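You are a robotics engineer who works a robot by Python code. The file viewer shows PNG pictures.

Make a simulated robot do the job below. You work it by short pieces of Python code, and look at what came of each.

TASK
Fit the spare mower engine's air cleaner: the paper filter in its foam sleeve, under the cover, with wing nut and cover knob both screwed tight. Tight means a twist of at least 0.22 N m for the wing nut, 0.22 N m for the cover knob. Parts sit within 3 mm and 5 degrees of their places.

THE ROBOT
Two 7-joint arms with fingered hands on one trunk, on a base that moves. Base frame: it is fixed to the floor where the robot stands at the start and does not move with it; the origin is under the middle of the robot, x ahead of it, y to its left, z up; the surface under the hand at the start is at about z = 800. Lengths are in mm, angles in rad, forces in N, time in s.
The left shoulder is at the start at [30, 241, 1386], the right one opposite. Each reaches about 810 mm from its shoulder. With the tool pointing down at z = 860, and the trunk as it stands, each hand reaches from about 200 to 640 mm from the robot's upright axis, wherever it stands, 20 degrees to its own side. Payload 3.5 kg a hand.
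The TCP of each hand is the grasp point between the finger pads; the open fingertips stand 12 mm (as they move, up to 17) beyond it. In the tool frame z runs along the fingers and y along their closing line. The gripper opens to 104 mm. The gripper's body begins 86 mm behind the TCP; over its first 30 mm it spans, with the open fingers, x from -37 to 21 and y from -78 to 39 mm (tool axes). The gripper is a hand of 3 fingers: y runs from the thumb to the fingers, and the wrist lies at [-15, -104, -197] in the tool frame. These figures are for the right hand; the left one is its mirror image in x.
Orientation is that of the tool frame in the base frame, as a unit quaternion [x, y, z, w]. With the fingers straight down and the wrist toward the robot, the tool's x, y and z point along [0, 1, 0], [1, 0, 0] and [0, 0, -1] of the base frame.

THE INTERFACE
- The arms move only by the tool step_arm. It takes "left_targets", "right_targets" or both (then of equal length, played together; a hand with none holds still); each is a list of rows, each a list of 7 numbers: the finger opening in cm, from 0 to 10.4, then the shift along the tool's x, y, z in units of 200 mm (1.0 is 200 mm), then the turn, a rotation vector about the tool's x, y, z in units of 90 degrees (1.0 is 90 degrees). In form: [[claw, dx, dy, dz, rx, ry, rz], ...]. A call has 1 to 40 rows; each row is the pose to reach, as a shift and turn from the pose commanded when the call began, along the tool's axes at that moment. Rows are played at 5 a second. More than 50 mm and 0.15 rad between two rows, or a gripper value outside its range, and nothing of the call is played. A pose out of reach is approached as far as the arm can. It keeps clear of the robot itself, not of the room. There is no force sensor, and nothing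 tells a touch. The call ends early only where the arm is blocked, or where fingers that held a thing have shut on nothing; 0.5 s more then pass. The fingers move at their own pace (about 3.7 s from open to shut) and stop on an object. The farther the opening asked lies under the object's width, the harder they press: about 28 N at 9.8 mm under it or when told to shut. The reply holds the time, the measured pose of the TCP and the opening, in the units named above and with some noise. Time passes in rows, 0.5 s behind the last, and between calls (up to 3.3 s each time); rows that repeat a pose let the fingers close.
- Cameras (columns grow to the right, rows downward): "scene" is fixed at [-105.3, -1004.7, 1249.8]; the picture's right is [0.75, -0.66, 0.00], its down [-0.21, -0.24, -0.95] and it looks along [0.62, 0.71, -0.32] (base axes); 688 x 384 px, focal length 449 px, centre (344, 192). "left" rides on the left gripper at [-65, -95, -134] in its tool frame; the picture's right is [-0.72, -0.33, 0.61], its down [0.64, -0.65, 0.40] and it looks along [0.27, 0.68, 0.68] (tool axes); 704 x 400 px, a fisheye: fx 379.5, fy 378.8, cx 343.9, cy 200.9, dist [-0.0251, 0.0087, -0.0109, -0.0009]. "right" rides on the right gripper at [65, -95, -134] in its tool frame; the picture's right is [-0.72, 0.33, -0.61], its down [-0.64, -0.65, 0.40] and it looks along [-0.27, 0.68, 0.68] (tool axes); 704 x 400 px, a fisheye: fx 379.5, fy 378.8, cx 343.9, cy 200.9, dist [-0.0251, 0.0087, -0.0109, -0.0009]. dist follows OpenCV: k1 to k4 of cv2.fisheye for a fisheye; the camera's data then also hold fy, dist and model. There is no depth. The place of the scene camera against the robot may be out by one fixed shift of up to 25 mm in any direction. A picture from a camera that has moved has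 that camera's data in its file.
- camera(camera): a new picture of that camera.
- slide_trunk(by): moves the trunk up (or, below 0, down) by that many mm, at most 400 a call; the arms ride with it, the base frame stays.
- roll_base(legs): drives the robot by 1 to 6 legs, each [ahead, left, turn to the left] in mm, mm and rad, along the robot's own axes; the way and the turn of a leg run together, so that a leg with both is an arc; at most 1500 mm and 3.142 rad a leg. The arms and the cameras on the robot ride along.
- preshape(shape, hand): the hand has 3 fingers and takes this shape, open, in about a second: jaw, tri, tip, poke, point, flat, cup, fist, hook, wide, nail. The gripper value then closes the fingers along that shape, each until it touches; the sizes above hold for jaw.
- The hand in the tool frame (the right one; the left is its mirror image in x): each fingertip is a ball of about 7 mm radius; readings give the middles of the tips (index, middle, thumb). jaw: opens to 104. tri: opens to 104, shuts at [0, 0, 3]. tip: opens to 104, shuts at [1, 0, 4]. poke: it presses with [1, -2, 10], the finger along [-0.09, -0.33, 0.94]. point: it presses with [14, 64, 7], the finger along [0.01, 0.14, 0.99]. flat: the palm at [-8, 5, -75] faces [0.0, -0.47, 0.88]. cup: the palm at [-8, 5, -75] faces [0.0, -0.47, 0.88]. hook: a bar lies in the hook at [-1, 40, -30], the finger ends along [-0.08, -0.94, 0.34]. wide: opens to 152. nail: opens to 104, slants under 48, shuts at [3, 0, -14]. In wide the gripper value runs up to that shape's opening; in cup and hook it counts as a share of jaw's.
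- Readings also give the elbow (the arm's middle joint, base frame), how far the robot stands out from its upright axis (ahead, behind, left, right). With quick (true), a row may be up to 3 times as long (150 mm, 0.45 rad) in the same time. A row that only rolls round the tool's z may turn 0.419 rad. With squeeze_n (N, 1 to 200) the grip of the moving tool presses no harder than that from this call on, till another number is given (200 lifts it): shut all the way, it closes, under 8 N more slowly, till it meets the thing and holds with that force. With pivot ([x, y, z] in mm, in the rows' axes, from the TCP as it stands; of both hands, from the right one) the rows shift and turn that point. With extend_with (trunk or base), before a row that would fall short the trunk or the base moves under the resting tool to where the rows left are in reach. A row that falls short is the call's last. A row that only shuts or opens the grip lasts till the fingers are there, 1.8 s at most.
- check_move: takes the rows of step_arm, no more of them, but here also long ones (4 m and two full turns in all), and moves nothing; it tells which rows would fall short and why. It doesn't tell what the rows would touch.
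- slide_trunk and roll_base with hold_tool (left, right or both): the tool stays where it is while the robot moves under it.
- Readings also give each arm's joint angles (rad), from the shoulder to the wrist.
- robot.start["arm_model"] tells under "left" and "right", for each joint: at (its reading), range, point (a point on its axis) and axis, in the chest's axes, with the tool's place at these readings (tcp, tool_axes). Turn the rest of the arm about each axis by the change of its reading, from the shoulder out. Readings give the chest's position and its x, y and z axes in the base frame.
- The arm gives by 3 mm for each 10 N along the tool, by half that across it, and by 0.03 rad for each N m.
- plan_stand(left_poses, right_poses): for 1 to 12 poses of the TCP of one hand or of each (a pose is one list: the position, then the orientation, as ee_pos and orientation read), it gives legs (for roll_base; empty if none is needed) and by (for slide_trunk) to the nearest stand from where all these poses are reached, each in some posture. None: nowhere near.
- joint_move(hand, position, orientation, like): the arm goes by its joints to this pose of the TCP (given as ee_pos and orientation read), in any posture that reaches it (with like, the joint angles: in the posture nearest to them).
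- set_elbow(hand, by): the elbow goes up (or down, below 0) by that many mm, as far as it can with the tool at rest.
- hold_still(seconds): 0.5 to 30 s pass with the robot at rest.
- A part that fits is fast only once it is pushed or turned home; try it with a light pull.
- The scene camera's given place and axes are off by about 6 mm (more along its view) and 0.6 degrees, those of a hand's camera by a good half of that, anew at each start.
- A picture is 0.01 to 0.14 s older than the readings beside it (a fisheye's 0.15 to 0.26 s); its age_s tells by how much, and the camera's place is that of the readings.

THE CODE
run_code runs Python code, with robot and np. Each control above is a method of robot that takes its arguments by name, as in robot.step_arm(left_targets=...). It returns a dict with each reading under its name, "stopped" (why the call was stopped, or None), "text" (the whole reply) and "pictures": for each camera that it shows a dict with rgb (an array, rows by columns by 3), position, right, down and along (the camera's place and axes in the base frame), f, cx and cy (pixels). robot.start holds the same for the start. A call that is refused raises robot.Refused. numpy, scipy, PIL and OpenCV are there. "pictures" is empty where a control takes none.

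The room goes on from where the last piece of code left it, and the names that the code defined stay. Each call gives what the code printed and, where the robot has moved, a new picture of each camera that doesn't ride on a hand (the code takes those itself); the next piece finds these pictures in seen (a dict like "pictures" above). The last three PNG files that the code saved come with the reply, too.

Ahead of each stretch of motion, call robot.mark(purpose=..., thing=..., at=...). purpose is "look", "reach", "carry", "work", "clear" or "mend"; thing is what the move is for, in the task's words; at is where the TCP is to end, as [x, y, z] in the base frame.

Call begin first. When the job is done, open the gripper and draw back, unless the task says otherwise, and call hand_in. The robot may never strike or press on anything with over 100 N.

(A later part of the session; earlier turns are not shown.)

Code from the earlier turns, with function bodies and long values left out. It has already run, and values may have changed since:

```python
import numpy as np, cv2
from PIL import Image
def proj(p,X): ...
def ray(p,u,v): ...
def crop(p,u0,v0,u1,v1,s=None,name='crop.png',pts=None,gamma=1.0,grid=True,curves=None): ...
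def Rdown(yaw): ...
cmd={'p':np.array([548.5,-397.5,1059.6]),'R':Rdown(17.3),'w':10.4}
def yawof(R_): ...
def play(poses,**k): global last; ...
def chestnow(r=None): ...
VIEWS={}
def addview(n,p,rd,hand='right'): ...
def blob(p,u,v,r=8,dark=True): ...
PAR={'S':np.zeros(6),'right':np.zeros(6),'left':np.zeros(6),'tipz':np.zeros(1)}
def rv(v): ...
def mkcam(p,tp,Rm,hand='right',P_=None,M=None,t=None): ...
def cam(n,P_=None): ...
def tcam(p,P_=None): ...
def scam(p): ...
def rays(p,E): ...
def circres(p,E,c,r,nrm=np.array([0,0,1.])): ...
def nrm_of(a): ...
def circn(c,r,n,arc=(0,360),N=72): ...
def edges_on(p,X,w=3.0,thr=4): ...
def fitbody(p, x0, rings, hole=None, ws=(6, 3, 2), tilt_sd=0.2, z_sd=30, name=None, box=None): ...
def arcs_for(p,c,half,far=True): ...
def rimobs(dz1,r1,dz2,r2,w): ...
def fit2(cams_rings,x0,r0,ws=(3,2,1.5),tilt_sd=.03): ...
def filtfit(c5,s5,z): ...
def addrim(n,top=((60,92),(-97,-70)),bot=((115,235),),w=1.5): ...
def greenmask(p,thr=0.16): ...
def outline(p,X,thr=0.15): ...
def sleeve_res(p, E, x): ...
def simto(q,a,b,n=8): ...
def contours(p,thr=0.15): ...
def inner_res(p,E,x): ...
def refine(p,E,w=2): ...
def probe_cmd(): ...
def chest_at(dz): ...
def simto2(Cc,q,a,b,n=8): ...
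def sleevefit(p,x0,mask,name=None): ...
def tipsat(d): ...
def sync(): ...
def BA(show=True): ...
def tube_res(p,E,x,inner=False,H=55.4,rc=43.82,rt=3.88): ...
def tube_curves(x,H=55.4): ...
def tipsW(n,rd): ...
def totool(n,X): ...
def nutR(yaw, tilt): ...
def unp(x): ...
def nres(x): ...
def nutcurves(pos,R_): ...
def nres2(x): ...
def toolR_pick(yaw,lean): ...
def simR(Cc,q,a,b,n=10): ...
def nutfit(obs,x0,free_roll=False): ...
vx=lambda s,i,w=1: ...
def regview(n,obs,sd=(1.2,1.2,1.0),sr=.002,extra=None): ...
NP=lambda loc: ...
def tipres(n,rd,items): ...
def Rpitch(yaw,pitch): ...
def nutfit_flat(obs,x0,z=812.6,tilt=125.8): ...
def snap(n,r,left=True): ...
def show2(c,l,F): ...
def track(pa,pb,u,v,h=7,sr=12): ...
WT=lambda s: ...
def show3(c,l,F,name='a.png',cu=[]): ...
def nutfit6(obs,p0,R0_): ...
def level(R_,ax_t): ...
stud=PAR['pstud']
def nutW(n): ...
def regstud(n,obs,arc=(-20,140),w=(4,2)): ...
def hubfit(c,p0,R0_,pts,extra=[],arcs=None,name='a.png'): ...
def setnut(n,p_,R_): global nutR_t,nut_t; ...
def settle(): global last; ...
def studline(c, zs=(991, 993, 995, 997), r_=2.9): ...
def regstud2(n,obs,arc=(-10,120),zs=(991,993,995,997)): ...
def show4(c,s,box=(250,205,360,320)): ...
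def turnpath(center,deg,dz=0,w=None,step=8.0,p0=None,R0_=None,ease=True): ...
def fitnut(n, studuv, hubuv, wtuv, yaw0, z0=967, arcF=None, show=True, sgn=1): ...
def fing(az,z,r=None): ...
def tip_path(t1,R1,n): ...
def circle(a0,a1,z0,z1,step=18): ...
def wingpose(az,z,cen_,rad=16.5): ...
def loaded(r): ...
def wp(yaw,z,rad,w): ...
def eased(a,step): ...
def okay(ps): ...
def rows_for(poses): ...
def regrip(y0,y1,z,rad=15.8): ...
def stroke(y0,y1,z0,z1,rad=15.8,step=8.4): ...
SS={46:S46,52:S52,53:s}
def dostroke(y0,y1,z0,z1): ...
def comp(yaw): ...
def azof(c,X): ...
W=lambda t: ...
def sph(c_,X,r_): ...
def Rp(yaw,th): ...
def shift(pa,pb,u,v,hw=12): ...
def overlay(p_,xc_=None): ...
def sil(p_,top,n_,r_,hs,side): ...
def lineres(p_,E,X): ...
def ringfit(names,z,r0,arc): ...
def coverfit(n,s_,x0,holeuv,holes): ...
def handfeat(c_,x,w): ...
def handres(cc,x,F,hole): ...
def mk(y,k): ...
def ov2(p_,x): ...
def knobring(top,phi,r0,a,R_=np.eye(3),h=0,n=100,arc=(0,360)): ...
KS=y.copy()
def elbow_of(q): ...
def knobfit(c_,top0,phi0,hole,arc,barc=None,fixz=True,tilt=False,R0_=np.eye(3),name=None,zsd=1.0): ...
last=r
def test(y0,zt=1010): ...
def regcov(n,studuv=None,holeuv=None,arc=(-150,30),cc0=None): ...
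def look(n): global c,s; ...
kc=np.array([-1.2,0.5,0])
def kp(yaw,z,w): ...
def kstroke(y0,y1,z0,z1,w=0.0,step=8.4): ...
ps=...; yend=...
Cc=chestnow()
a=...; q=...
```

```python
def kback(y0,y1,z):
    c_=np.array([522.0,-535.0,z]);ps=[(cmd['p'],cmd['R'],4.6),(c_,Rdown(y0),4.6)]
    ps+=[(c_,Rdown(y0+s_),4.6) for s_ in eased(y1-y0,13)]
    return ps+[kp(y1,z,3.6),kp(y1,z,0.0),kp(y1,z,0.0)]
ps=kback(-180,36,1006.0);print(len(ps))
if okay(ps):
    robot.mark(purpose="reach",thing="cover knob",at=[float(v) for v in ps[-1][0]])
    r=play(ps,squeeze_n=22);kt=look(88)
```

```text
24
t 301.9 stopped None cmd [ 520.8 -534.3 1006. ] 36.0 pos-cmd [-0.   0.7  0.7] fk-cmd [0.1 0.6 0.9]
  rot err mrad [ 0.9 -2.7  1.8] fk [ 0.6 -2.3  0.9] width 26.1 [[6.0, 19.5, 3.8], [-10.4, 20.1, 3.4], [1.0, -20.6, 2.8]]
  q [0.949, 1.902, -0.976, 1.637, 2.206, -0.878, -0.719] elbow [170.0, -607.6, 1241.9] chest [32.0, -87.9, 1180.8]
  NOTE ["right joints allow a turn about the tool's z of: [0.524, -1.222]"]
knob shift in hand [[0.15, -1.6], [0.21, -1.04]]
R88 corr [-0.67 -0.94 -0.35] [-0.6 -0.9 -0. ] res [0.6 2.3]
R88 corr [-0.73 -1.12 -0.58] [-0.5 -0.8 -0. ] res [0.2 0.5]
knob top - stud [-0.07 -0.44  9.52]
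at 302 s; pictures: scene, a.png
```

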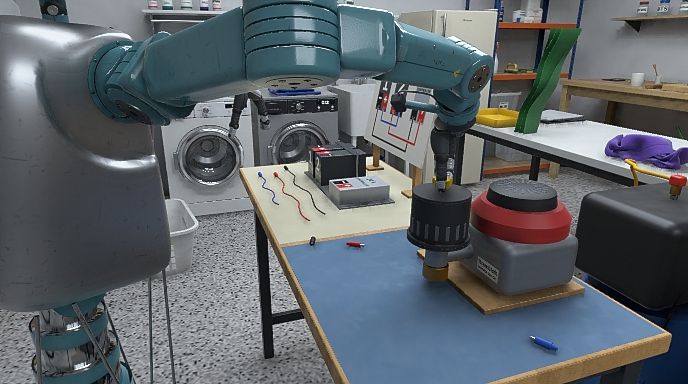

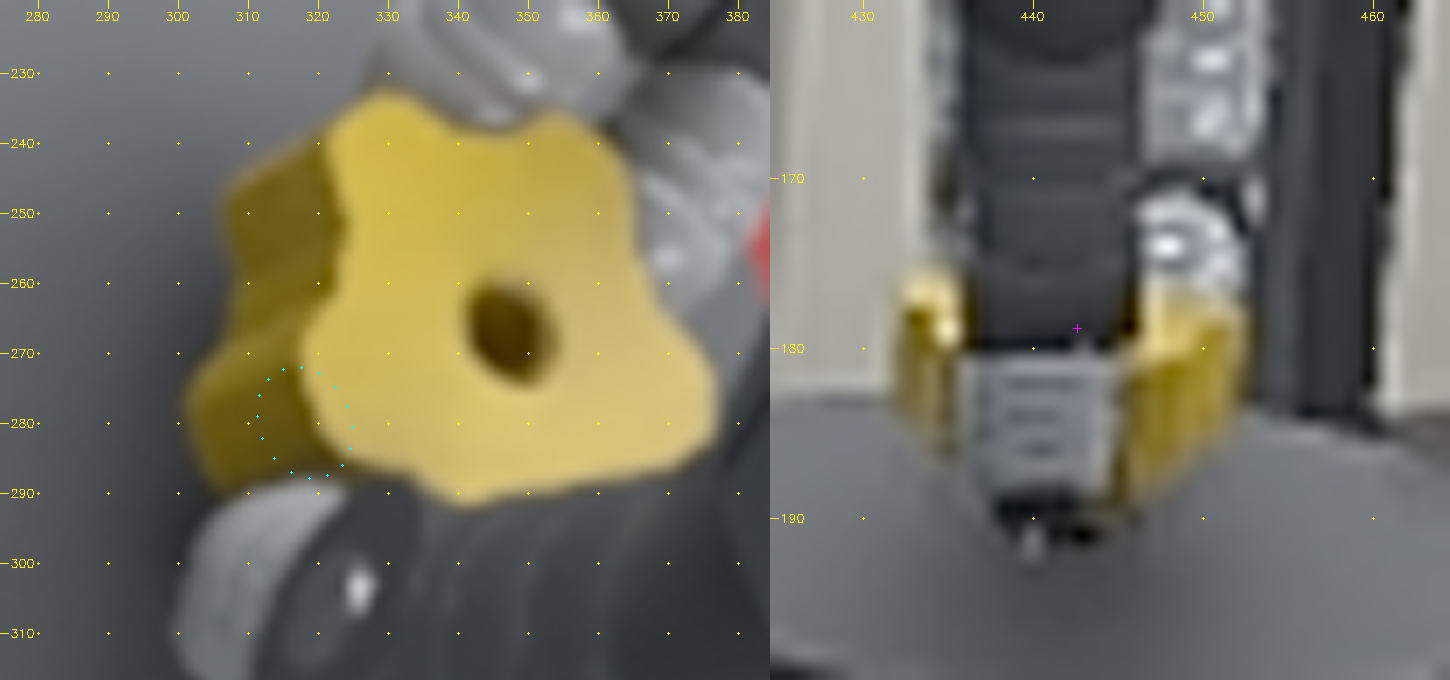

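```python
def kstate(n):
    k='R%d'%n;V=VIEWS[k];e=PAR.get('v'+k,np.zeros(6));yw=yawof(V['R']);c_=cam(k)
    kt=V['tp']+e[:3]+V['R']@np.array([-1.3,0.8,-7]);h=blob(c_,*proj(c_,kt)[0],r=12)
    import io,contextlib
    best=None
    for d in (-4,10,24,38,52):
        a=azof(c_,kt)
        buf=io.StringIO()
        with contextlib.redirect_stdout(buf): x=knobfit(c_,kt,yw+d,h,(a-235,a-5),(a-60,a-10),zsd=1.0,tilt=False)
        ring=proj(c_,knobring(x[:3],x[3],*KS[3:],n=60,arc=(a-235,a-5)));E=edges_on(c_,knobring(x[:3],x[3],*KS[3:],n=60,arc=(a-235,a-5)),1.2,15)
        if best is None or len(E)>best[0]: best=(len(E),x)
    x=best[1];lag=(x[3]-yw+4+20)%72-20
    # height from the ray meeting the stud axis
    d=ray(c_,*proj(c_,x[:3])[0]);o=c_['position'];t=((stud[:2]-o[:2])@d[:2])/(d[:2]@d[:2])
    print('   edges',best[0],'knob lag %.1f'%lag,'lobe az %.1f'%(x[3]%72),'top z %.2f'%(o+t*d)[2]);return lag
for n in (85,86,87,88): kstate(n)
ps=kstroke(36,-180,1005.8,1005.0)
if okay(ps):
    robot.mark(purpose="work",thing="cover knob",at=[float(v) for v in ps[-1][0]])
    r=play(ps);kt=look(89);lag=kstate(89)
    print('scene shift',shift(SS[87],SS[89],447,181,5))
```

```text
edges 60 knob lag -0.3 lobe az 3.7 top z 1014.36
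   edges 58 knob lag 3.1 lobe az 30.8 top z 1012.98
   edges 58 knob lag 2.9 lobe az 35.0 top z 1014.72
   edges 58 knob lag 2.7 lobe az 34.7 top z 1012.45
t 307.9 stopped None cmd [ 523.3 -536.2 1005. ] -180.0 pos-cmd [-1.  -1.1  0. ] fk-cmd [-0.4 -0.3  1.2]
  rot err mrad [-2.8 -0.  -0. ] fk [-3.2  4.5 -0.3] width 24.7 [[5.8, 18.6, 4.3], [-10.4, 20.1, 3.4], [0.2, -19.5, 2.9]]
  q [-0.796, 2.325, 0.094, 0.892, 2.482, -1.861, 2.997] elbow [364.6, -465.7, 1273.8] chest [31.9, -88.4, 1180.7]
  NOTE ["right joints allow a turn about the tool's z of: [0.175, -2.967]"]
knob shift in hand [[1.68, -1.23], [2.96, -0.02]]
R89 corr [-0.53  0.04  0.01] [-0.1  0.   0. ] res [0.5 0.8]
R89 corr [-0.64  0.09  0.01] [-0. -0.  0.] res [0.1 0.1]
knob top - stud [-0.91  0.79  8.06]
   edges 56 knob lag 5.9 lobe az 37.9 top z 1013.50
scene shift [0.55 0.36]
at 308 s; pictures: scene, a.png
```

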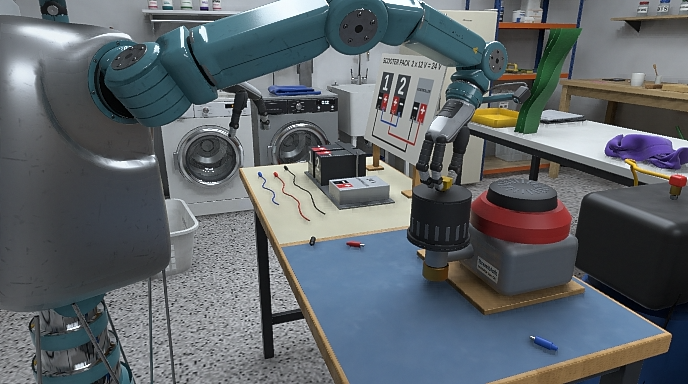

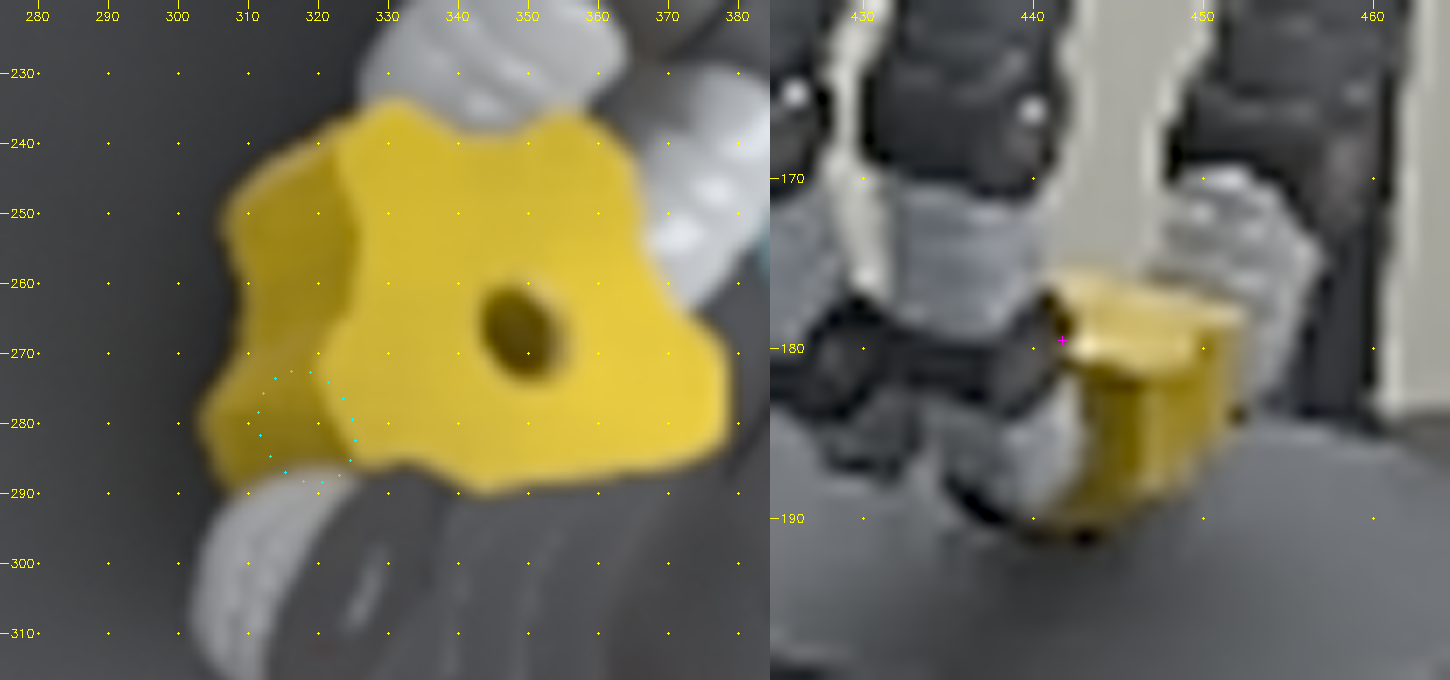

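```python
def kcycle(n,lag,z0,z1,split=False):
    y1=36+lag-2.5
    ps=kback(-180,y1,z0)
    if not okay(ps): return None
    robot.mark(purpose="reach",thing="cover knob",at=[float(v) for v in ps[-1][0]])
    r=play(ps)
    if r['stopped'] or not 22<r['right_width']<29.5: print('odd grip');look(n);return None
    robot.mark(purpose="work",thing="cover knob",at=[float(v) for v in kp(-180,z1,0)[0]])
    legs=[(y1,-60,z0,(z0+z1)/2),(-60,-180,(z0+z1)/2,z1)] if split else [(y1,-180,z0,z1)]
    for i,lg in enumerate(legs):
        ps=kstroke(*lg)
        if not okay(ps): return None
        m=n-(len(legs)-1-i);r=play(ps);look(m);lag=kstate(m)
        if r['stopped'] or lag>9: break
    return lag
lag=kcycle(90,lag,1005.2,1004.5)
print('scene shift',shift(SS[89],SS[90],447,181,5))
```

```text
t 314.5 stopped None cmd [ 520.9 -534.4 1005.2] 39.4 pos-cmd [-0.6  0.8  1.1] fk-cmd [ 0.2 -0.4  0.9]
  rot err mrad [ 1.8 -0.9  2.7] fk [ 0.4 -1.4  1.4] width 28.0 [[7.1, 20.4, 3.3], [-10.6, 20.2, 2.8], [0.6, -19.8, 1.5]]
  q [0.963, 1.878, -0.977, 1.599, 2.229, -0.927, -0.798] elbow [171.7, -604.8, 1236.4] chest [31.8, -88.0, 1181.2]
  NOTE ["right joints allow a turn about the tool's z of: [0.698, -1.222]"]
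t 320.6 stopped None cmd [ 523.3 -536.2 1004.5] -180.0 pos-cmd [-1.2 -0.7  0.1] fk-cmd [-0.6 -0.   0.9]
  rot err mrad [-1.4 -1.4 -2.8] fk [-0.8  2.7 -3.3] width 26.7 [[7.1, 20.4, 3.3], [-10.6, 20.2, 2.8], [0.6, -19.8, 1.5]]
  q [-0.798, 2.318, 0.103, 0.894, 2.477, -1.859, 3.002] elbow [364.3, -466.0, 1273.5] chest [31.9, -88.0, 1181.4]
  NOTE ["right joints allow a turn about the tool's z of: [0.175, -2.967]"]
knob shift in hand [[0.83, -1.4], [1.92, -1.0]]
R90 corr [-0.07  0.23 -0.34] [0.5 0.  0. ] res [0.  0.3]
R90 corr [-0.06  0.38 -0.35] [ 0.2  0.  -0. ] res [0.2 0.2]
knob top - stud [-0.9   1.14  7.73]
   edges 59 knob lag 5.1 lobe az 36.9 top z 1012.97
scene shift [0.09 0.36]
at 321 s; pictures: scene, a.png
```

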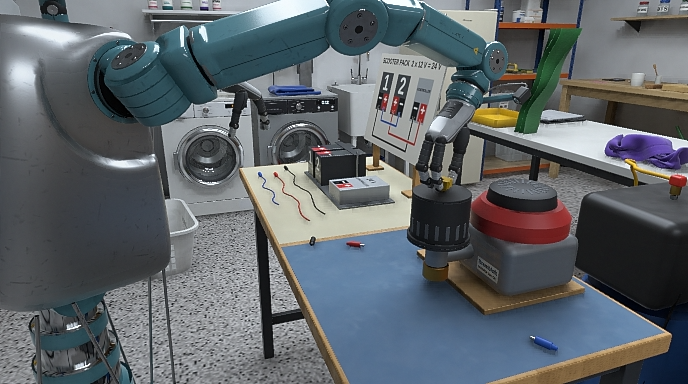

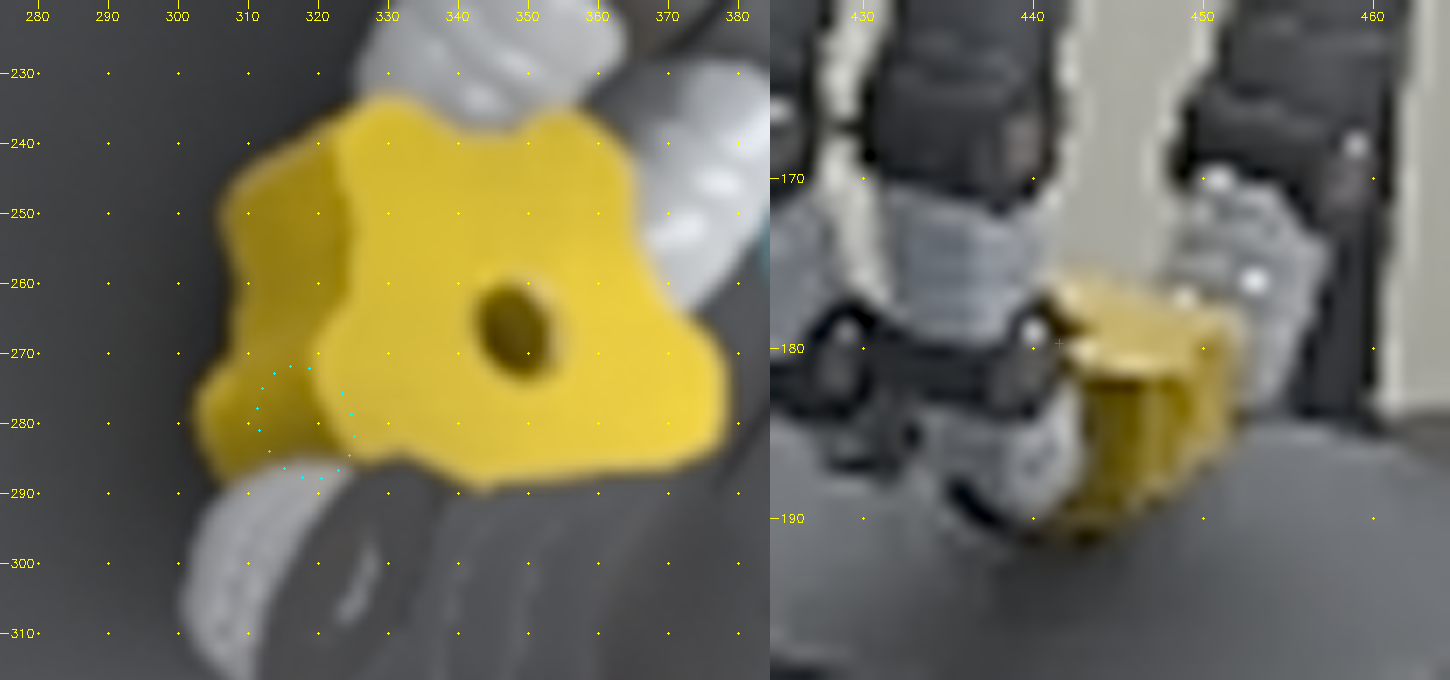

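```python
lag=kcycle(92,lag,1004.7,1004.0,split=True)
if 92 in SS: print('scene shift',shift(SS[90],SS[92],447,181,5))
o=[crop(SS[k],425,170,460,200,name=None,s=18,gamma=.7) for k in (86,91)];Image.fromarray(np.hstack(o)).save('b.png')
```

```text
t 327.2 stopped None cmd [ 520.8 -534.4 1004.7] 38.6 pos-cmd [-0.5  0.7 -0.2] fk-cmd [0.7 1.3 0.5]
  rot err mrad [ 2.7 -3.5 -0.9] fk [ 4.4 -2.7 -0.7] width 27.5 [[6.9, 19.4, 2.6], [-11.3, 19.2, 2.2], [0.6, -21.0, 1.7]]
  q [0.958, 1.883, -0.979, 1.611, 2.227, -0.908, -0.778] elbow [171.8, -605.5, 1237.5] chest [31.9, -88.0, 1180.9]
  NOTE ["right joints allow a turn about the tool's z of: [0.698, -1.222]"]
t 330.4 stopped None cmd [ 522.4 -534.  1004.4] -60.0 pos-cmd [ 0.7  0.1 -1.9] fk-cmd [1.5 0.9 0.9]
  rot err mrad [0.  0.  2.2] fk [-0.6 -3.4  5.1] width 26.6 [[5.5, 18.4, 3.1], [-10.6, 19.8, 3.2], [0.1, -21.4, 2.3]]
  q [0.045, 2.251, -0.361, 1.993, 1.34, -1.028, 1.937] elbow [235.9, -529.1, 1354.8] chest [32.0, -87.9, 1180.7]
  NOTE ["right joints allow a turn about the tool's z of: [2.269, -0.873]"]
knob shift in hand [[0.81, -1.62], [2.11, -0.05]]
R91 corr [-0.2  -0.21  0.02] [-0.2 -0.4 -0. ] res [0.5 0.2]
R91 corr [-0.23 -0.21  0.1 ] [-0.  -0.2 -0. ] res [0.1 0. ]
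knob top - stud [-0.71 -1.08  6.3 ]
   edges 59 knob lag 5.4 lobe az 13.5 top z 1011.18
t 333.9 stopped None cmd [ 523.3 -536.2 1004. ] -180.0 pos-cmd [-1.4 -0.8  0.1] fk-cmd [-1.5 -0.  -0.6]
  rot err mrad [-2.8  5.7 -0. ] fk [-1.2  6.8  0.4] width 25.5 [[5.4, 19.9, 3.8], [-11.4, 20.1, 4.0], [0.2, -21.0, 3.5]]
  q [-0.805, 2.325, 0.098, 0.888, 2.484, -1.861, 2.995] elbow [364.2, -463.0, 1274.1] chest [30.6, -88.7, 1179.7]
  NOTE ["right joints allow a turn about the tool's z of: [0.175, -2.967]"]
knob shift in hand [[0.38, -1.17], [0.92, -1.35]]
R92 corr [-0.29  0.62 -0.71] [0.2 0.1 0. ] res [0.3 0.6]
R92 corr [-0.14  0.71 -0.53] [ 0.1 -0.1  0. ] res [0.2 0.2]
knob top - stud [-1.36  1.26  6.99]
   edges 58 knob lag 3.6 lobe az 35.5 top z 1012.21
scene shift [-0.39  0.32]
at 334 s; pictures: scene, a.png, b.png
```

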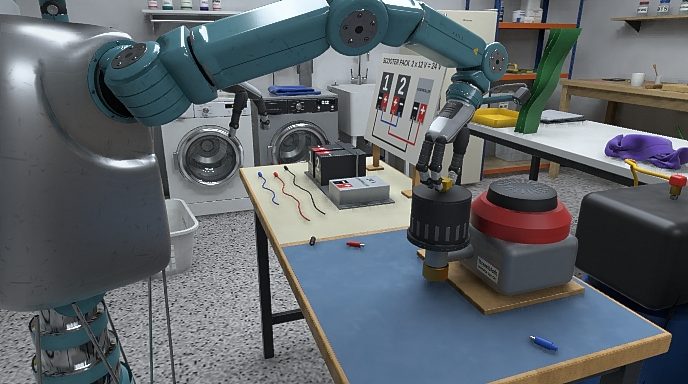

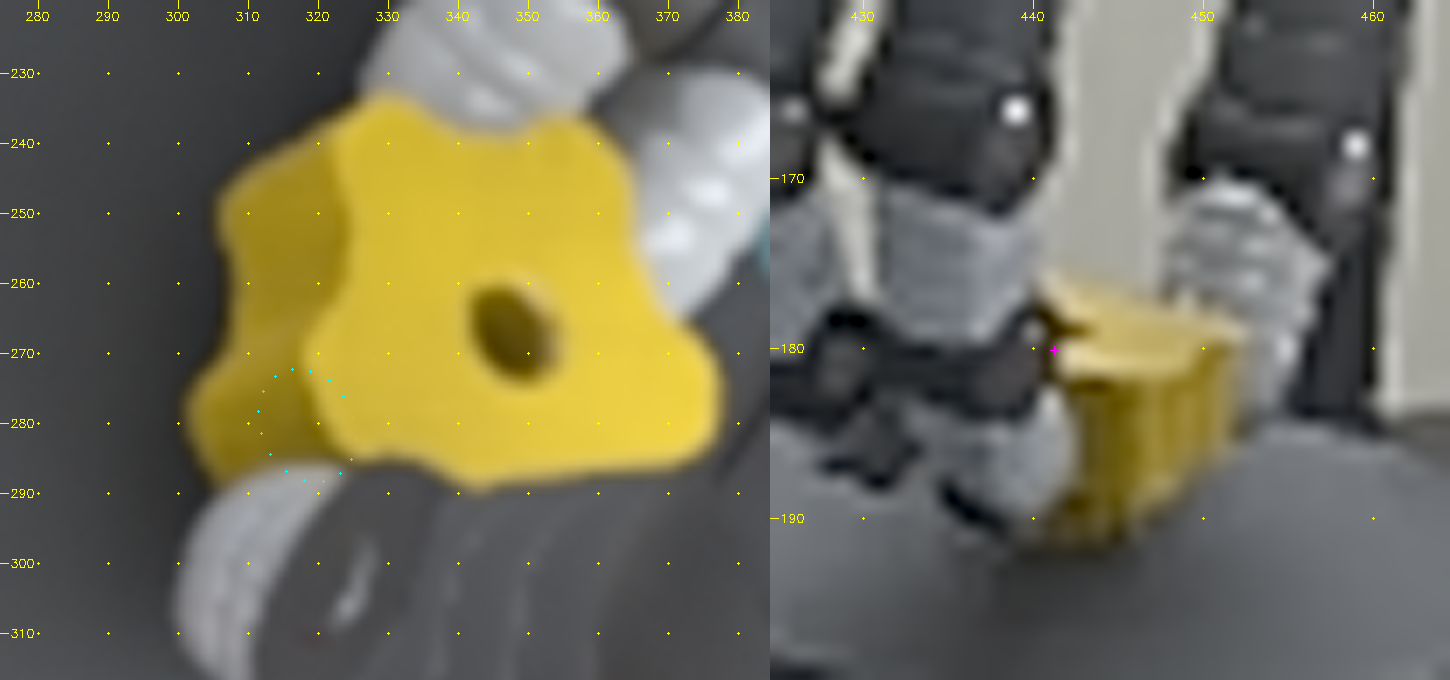

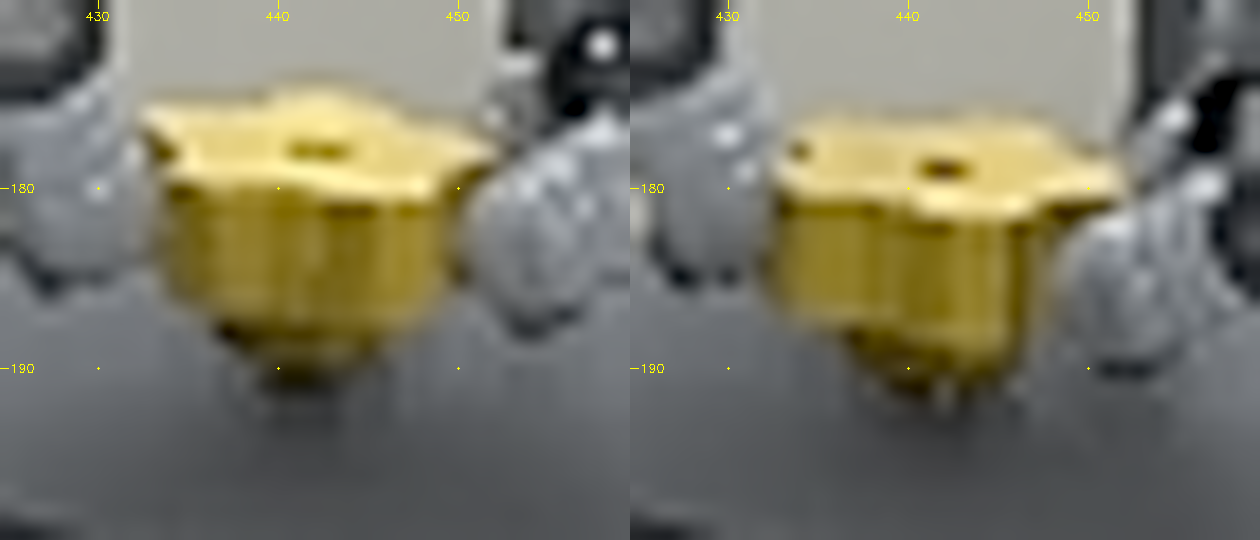

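```python
lag=kcycle(94,lag,1004.3,1003.7,split=True)
if 94 in SS: print('scene shift',shift(SS[92],SS[94],447,181,5))
o=[crop(SS[k],425,170,460,200,name=None,s=18,gamma=.7) for k in (91,93)];Image.fromarray(np.hstack(o)).save('b.png')
```

```text
t 341.2 stopped None cmd [ 520.8 -534.3 1004.3] 37.1 pos-cmd [-0.   1.6 -0.4] fk-cmd [ 0.7  0.9 -1.4]
  rot err mrad [-2.7 -0.9 -3.3] fk [-2.8  0.3 -2.5] width 27.3 [[6.2, 18.9, 2.9], [-10.3, 19.1, 4.6], [-0.2, -22.3, 3.0]]
  q [0.939, 1.895, -0.969, 1.628, 2.211, -0.885, -0.738] elbow [167.1, -605.8, 1243.2] chest [32.1, -87.7, 1178.8]
  NOTE ["right joints allow a turn about the tool's z of: [0.524, -1.222]"]
t 344.3 stopped None cmd [ 522.4 -534.  1004. ] -60.0 pos-cmd [ 0.1 -1.8  0. ] fk-cmd [ 0.7  0.3 -0.8]
  rot err mrad [ 0.5 -1.9 -1.6] fk [-0.9 -4.1 -2. ] width 27.0 [[6.2, 18.9, 2.9], [-10.3, 19.1, 4.6], [1.3, -20.8, 2.6]]
  q [0.035, 2.271, -0.37, 1.995, 1.349, -1.009, 1.95] elbow [237.8, -522.3, 1358.9] chest [32.2, -87.9, 1179.1]
  NOTE ["right joints allow a turn about the tool's z of: [2.269, -0.873]"]
knob shift in hand [[0.26, -1.45], [1.04, -0.29]]
R93 corr [-0.36  1.08 -0.05] [-0.4  0.6 -0. ] res [1.2 1.5]
R93 corr [-0.43  1.25 -0.19] [ 0.   0.3 -0. ] res [0.3 0.3]
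knob top - stud [-1.05 -1.    6.8 ]
   edges 59 knob lag 4.0 lobe az 11.9 top z 1011.22
t 347.9 stopped None cmd [ 523.3 -536.2 1003.7] -180.0 pos-cmd [ 0. -1.  0.] fk-cmd [-0.2  0.3 -0.8]
  rot err mrad [1.4 4.2 1.4] fk [-0.9  6.3  2.1] width 26.5 [[6.2, 18.9, 2.9], [-10.9, 20.2, 4.3], [0.3, -20.7, 2.3]]
  q [-0.805, 2.32, 0.11, 0.888, 2.473, -1.864, 2.998] elbow [361.6, -466.3, 1274.5] chest [31.8, -88.2, 1179.3]
  NOTE ["right joints allow a turn about the tool's z of: [0.175, -2.967]"]
knob shift in hand [[0.91, -1.0], [2.06, -0.2]]
R94 corr [-0.65  0.35 -0.27] [-0.2 -0.1  0. ] res [0.7 0.5]
R94 corr [-0.64  0.4  -0.08] [-0.  0.  0.] res [0.3 0. ]
knob top - stud [-1.08  1.09  6.44]
   edges 58 knob lag 5.6 lobe az 37.7 top z 1011.74
scene shift [0.38 0.28]
at 348 s; pictures: scene, a.png, b.png
```

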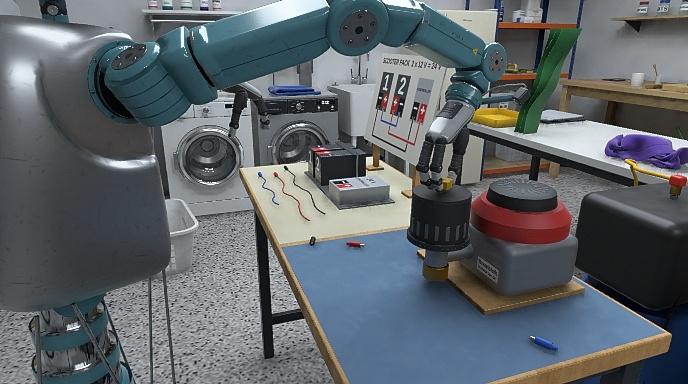

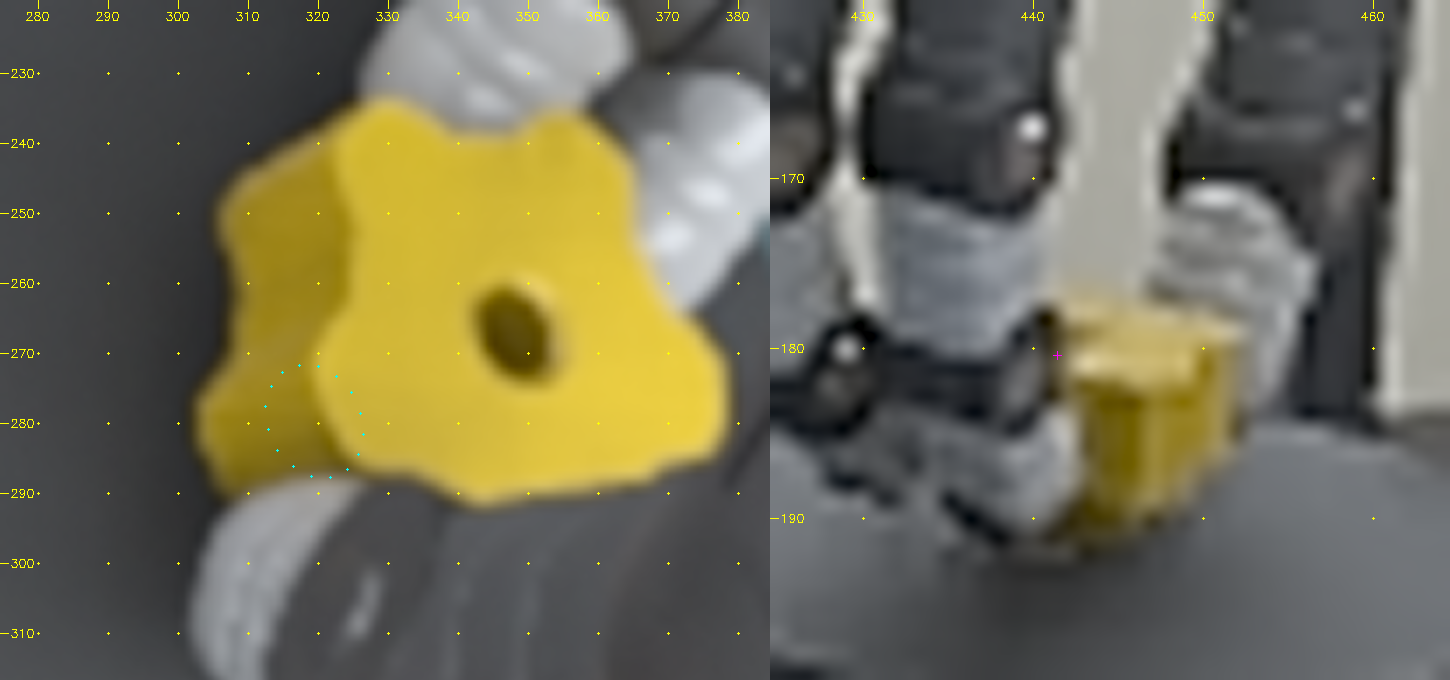

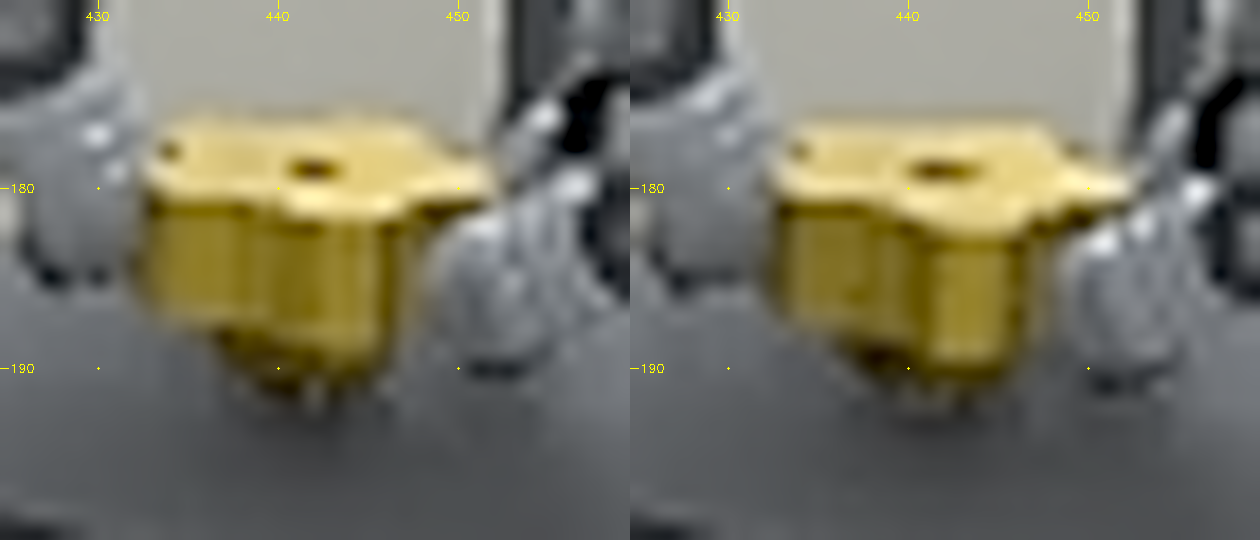

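```python
lag=kcycle(96,lag,1003.8,1003.2,split=True)
if 96 in SS: print('scene shift',shift(SS[94],SS[96],447,181,5))
o=[crop(SS[k],425,170,460,200,name=None,s=18,gamma=.7) for k in (93,95)];Image.fromarray(np.hstack(o)).save('b.png')
```

```text
t 355.2 stopped None cmd [ 520.9 -534.4 1003.8] 39.1 pos-cmd [2.2 1.4 0.4] fk-cmd [0.4 2.4 0.3]
  rot err mrad [ 3.6 -1.7 -0.9] fk [ 4.1 -2.1 -1.9] width 24.7 [[6.4, 18.2, 3.6], [-10.4, 18.9, 4.1], [0.3, -24.0, 3.0]]
  q [0.948, 1.878, -0.972, 1.604, 2.232, -0.911, -0.789] elbow [170.2, -605.4, 1238.5] chest [30.7, -87.2, 1180.7]
  NOTE ["right joints allow a turn about the tool's z of: [0.698, -1.222]"]
t 358.4 stopped None cmd [ 522.4 -534.  1003.5] -60.0 pos-cmd [ 1.6 -1.3  0.5] fk-cmd [ 1.7 -0.3  1. ]
  rot err mrad [-2.8 -4.9  4.7] fk [-4.5 -4.1  3.7] width 23.3 [[6.4, 18.2, 3.6], [-10.4, 18.9, 4.1], [0.6, -22.5, 3.1]]
  q [0.016, 2.293, -0.375, 1.991, 1.356, -0.981, 1.953] elbow [237.3, -519.6, 1364.2] chest [31.8, -87.8, 1180.6]
  NOTE ["right joints allow a turn about the tool's z of: [2.269, -0.873]"]
knob shift in hand [[-1.21, 1.9], [-0.5, 2.58]]
R95 corr [-0.68  0.13 -0.35] [-0.3  0.2 -0. ] res [0.1 1.5]
R95 corr [-0.81  0.2  -0.37] [ 0.1  0.1 -0. ] res [0.  0.3]
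knob top - stud [-0.13 -1.83  7.  ]
   edges 60 knob lag 3.8 lobe az 12.0 top z 1010.43
t 361.9 stopped None cmd [ 523.3 -536.2 1003.2] -180.0 pos-cmd [-2.  -2.2  0.1] fk-cmd [-2.5 -1.   0.8]
  rot err mrad [-0.   2.8 -0. ] fk [-1.5  6.  -0.7] width 23.9 [[6.4, 18.2, 3.6], [-10.4, 18.9, 4.1], [-1.6, -21.4, 2.5]]
  q [-0.801, 2.318, 0.103, 0.895, 2.475, -1.859, 3.0] elbow [363.2, -468.5, 1273.8] chest [30.7, -88.6, 1181.0]
  NOTE ["right joints allow a turn about the tool's z of: [0.175, -2.967]"]
knob shift in hand [[-0.06, 2.27], [0.84, 2.49]]
R96 corr [-0.62  0.52 -0.48] [-0.2 -0.   0. ] res [0.7 0.1]
R96 corr [-0.53  0.53 -0.19] [0.  0.1 0. ] res [0.3 0. ]
knob top - stud [-2.59  0.28  6.5 ]
   edges 58 knob lag 4.1 lobe az 36.1 top z 1010.98
scene shift [0.18 0.35]
at 362 s; pictures: scene, a.png, b.png
```

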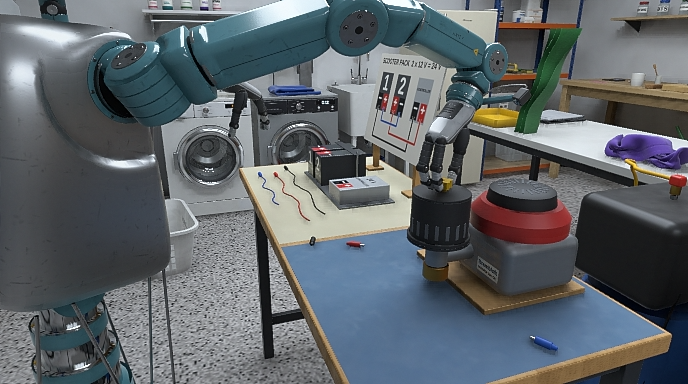

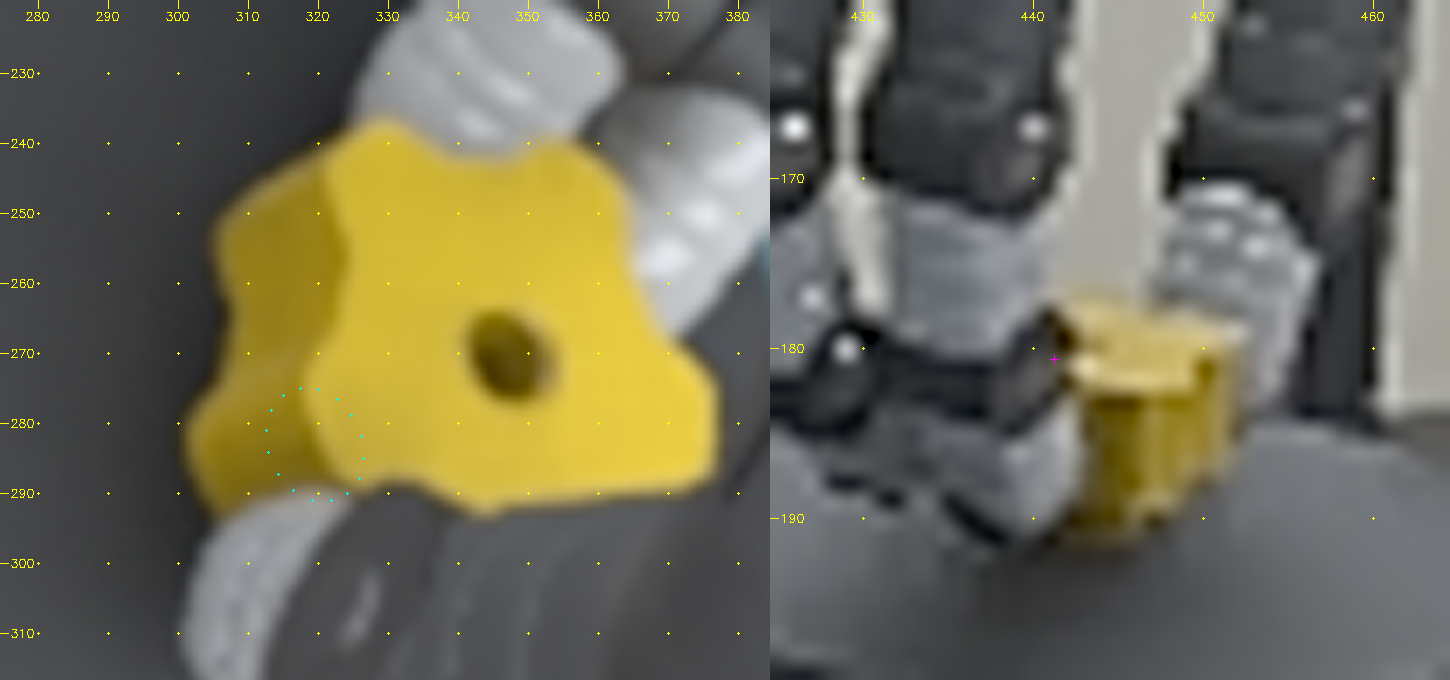

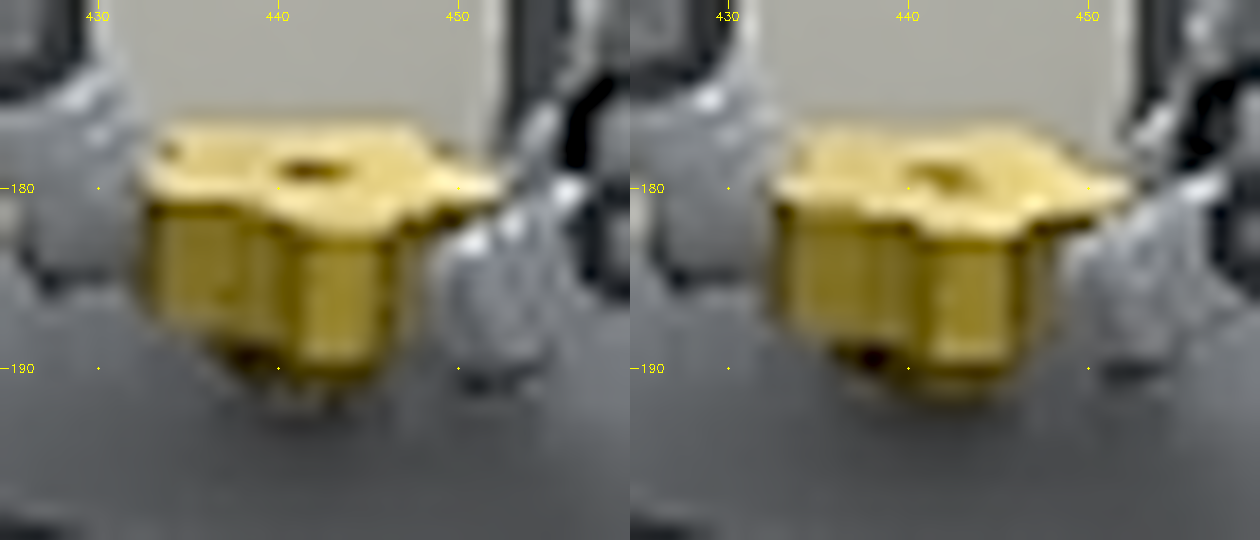

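```python
lag=kcycle(98,lag,1003.2,1002.7,split=True)
if 98 in SS: print('scene shift',shift(SS[96],SS[98],447,181,5))
o=[crop(SS[k],425,170,460,200,name=None,s=18,gamma=.7) for k in (95,97)];Image.fromarray(np.hstack(o)).save('b.png')
```

```text
t 369.0 stopped None cmd [ 520.8 -534.4 1003.2] 37.6 pos-cmd [ 0.3 -1.3 -0.2] fk-cmd [ 0.3 -0.2  0.2]
  rot err mrad [-3.6 -2.7  1.8] fk [-1.9 -1.   0.8] width 26.1 [[6.2, 20.7, 3.0], [-10.8, 19.2, 4.1], [0.7, -20.9, 3.3]]
  q [0.946, 1.89, -0.974, 1.62, 2.217, -0.894, -0.757] elbow [167.9, -602.2, 1236.9] chest [31.7, -88.3, 1179.8]
  NOTE ["right joints allow a turn about the tool's z of: [0.524, -1.222]"]
t 372.1 stopped None cmd [ 522.4 -534.  1003. ] -60.0 pos-cmd [ 1.  -0.3  0.6] fk-cmd [ 0.7 -0.8  0.8]
  rot err mrad [-3.9 -1.   2.2] fk [-6.5 -0.5  3.5] width 25.2 [[4.9, 18.8, 4.2], [-10.8, 19.2, 4.1], [-0.2, -21.1, 3.3]]
  q [0.017, 2.281, -0.368, 1.993, 1.349, -0.997, 1.953] elbow [240.5, -522.1, 1361.7] chest [31.5, -89.0, 1181.1]
  NOTE ["right joints allow a turn about the tool's z of: [2.269, -0.873]"]
knob shift in hand [[-0.34, -1.31], [1.14, 0.71]]
R97 corr [-0.45 -0.04 -0.21] [-0.2 -0.  -0. ] res [0.2 0.9]
R97 corr [-0.57  0.04 -0.13] [ 0.1 -0.  -0. ] res [0.1 0.2]
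knob top - stud [-0.94 -0.64  6.32]
   edges 57 knob lag 6.8 lobe az 14.9 top z 1010.05
t 375.8 stopped None cmd [ 523.3 -536.2 1002.7] -180.0 pos-cmd [-0.3  0.3  0.7] fk-cmd [-0.6 -1.1  0.2]
  rot err mrad [4.2 7.1 2.8] fk [0.5 7.6 0.3] width 24.3 [[5.3, 19.3, 4.5], [-11.7, 19.7, 3.3], [0.0, -19.8, 2.4]]
  q [-0.817, 2.318, 0.117, 0.878, 2.473, -1.866, 2.995] elbow [363.3, -466.1, 1270.5] chest [31.0, -89.1, 1181.0]
  NOTE ["right joints allow a turn about the tool's z of: [0.175, -2.967]"]
knob shift in hand [[0.64, -1.21], [2.14, 0.05]]
R98 corr [-0.31 -0.19  0.12] [-0.2 -0.2  0. ] res [0.1 0.8]
R98 corr [-0.43 -0.2   0.07] [-0.1 -0.1  0. ] res [0.  0.2]
knob top - stud [-0.52  1.07  6.22]
   edges 58 knob lag 7.1 lobe az 39.2 top z 1010.80
scene shift [-0.36  0.34]
at 376 s; pictures: scene, a.png, b.png
```

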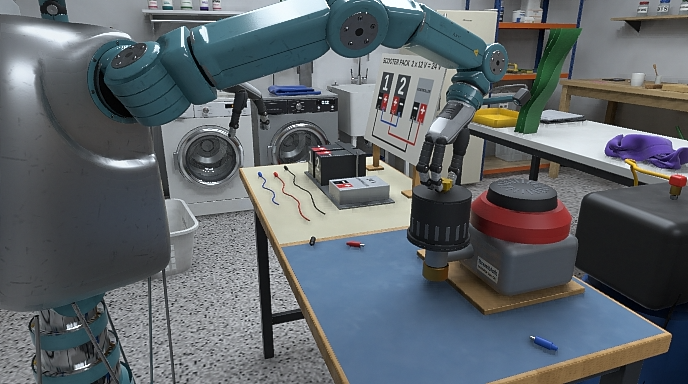

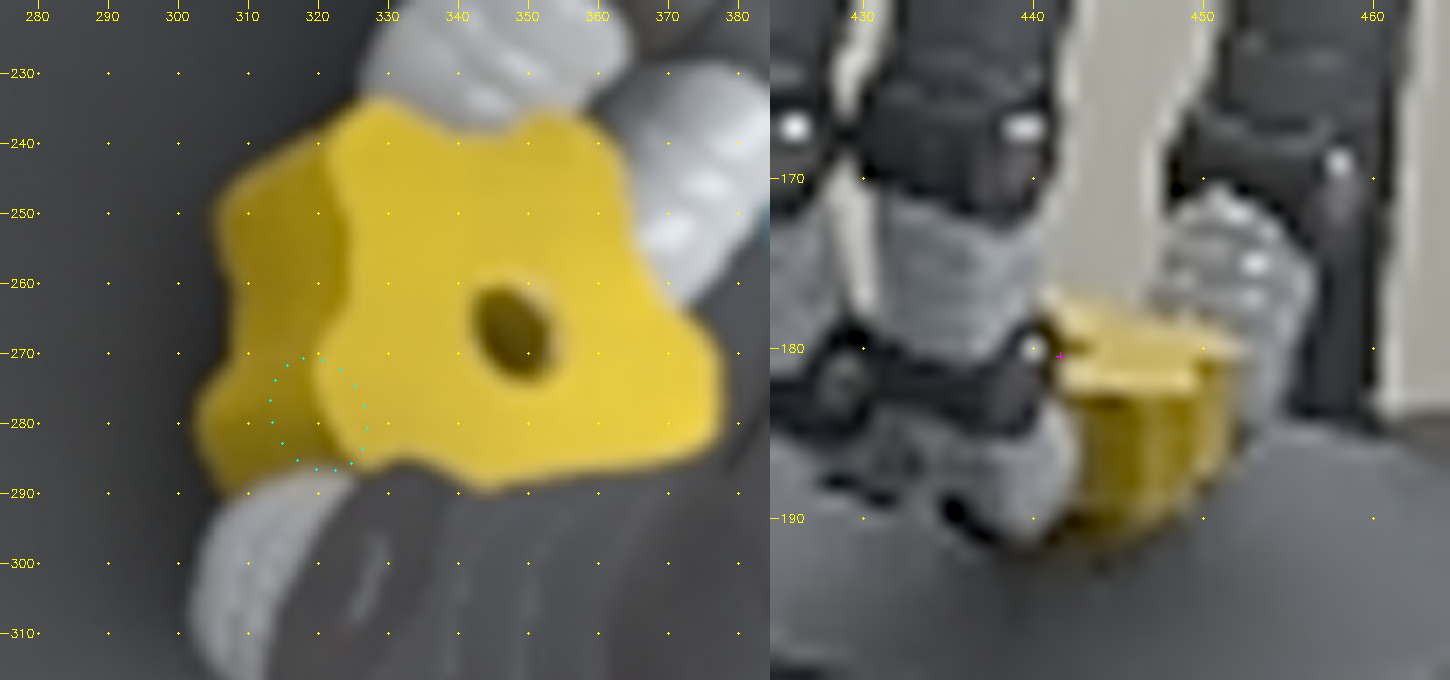

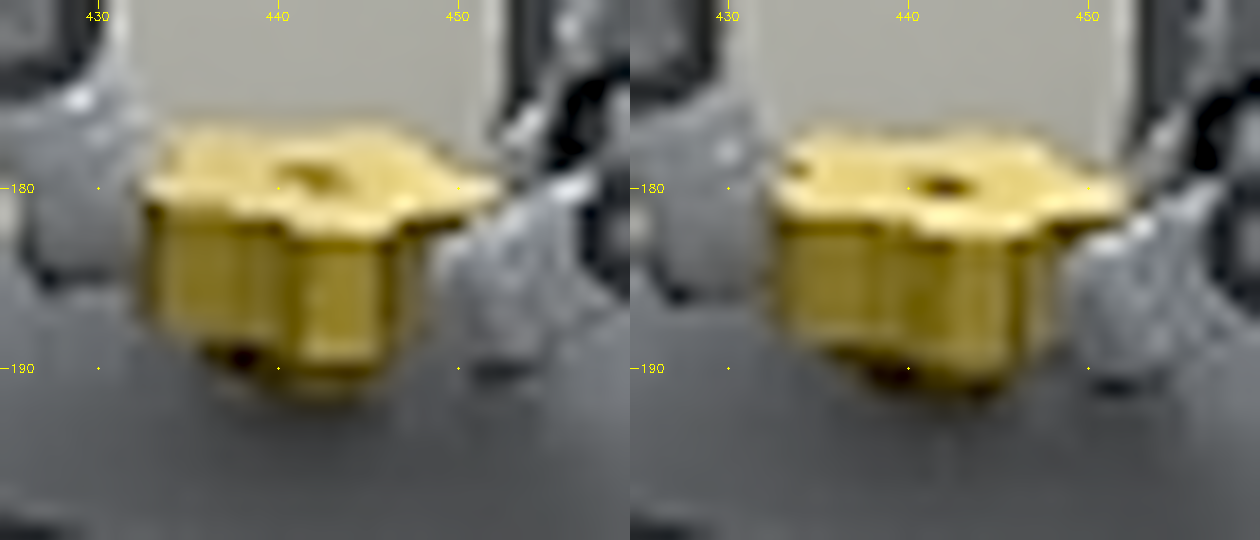

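```python
y1=36+lag-2.5
ps=kback(-180,y1,1002.9)
if okay(ps):
    robot.mark(purpose="reach",thing="cover knob",at=[float(v) for v in ps[-1][0]])
    r=play(ps,squeeze_n=28)
    if not r['stopped'] and 21<r['right_width']<29.5:
        ps=kstroke(y1,-60,1002.9,1002.6)
        if okay(ps):
            robot.mark(purpose="work",thing="cover knob",at=[float(v) for v in ps[-1][0]])
            r=play(ps);look(99);lag=kstate(99)
```

```text
t 382.8 stopped None cmd [ 520.9 -534.4 1002.9] 40.6 pos-cmd [-0.3 -0.7  1. ] fk-cmd [ 0.7 -1.   1.4]
  rot err mrad [-2.7 -1.   2.2] fk [-0.8 -1.9  0.9] width 26.0 [[7.1, 19.0, 4.3], [-10.5, 17.6, 4.0], [0.0, -22.5, 1.0]]
  q [0.962, 1.868, -0.974, 1.587, 2.234, -0.939, -0.822] elbow [176.0, -604.5, 1233.9] chest [31.5, -89.0, 1180.7]
  NOTE ["right joints allow a turn about the tool's z of: [0.698, -1.222]"]
t 386.1 stopped None cmd [ 522.4 -534.  1002.6] -60.0 pos-cmd [-0.3  1.   0.5] fk-cmd [-0.3 -0.6  0.5]
  rot err mrad [-2.8 -4.9 -1.6] fk [-2.2 -4.9 -1.7] width 26.6 [[6.3, 19.1, 3.1], [-12.2, 19.0, 4.6], [0.2, -21.0, 2.3]]
  q [0.037, 2.257, -0.361, 1.995, 1.339, -1.025, 1.951] elbow [236.4, -526.7, 1358.1] chest [30.6, -89.4, 1179.7]
  NOTE ["right joints allow a turn about the tool's z of: [2.269, -0.873]"]
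knob shift in hand [[-0.78, 0.21], [0.33, 2.17]]
R99 corr [ 0.   -0.03 -0.04] [0.1 0.1 0. ] res [0. 0.]
R99 corr [ 0.04 -0.04 -0.11] [0.3 0.2 0. ] res [0.1 0. ]
knob top - stud [-0.86 -0.76  6.68]
   edges 60 knob lag 5.2 lobe az 13.0 top z 1009.65
at 386 s; pictures: scene, a.png
```

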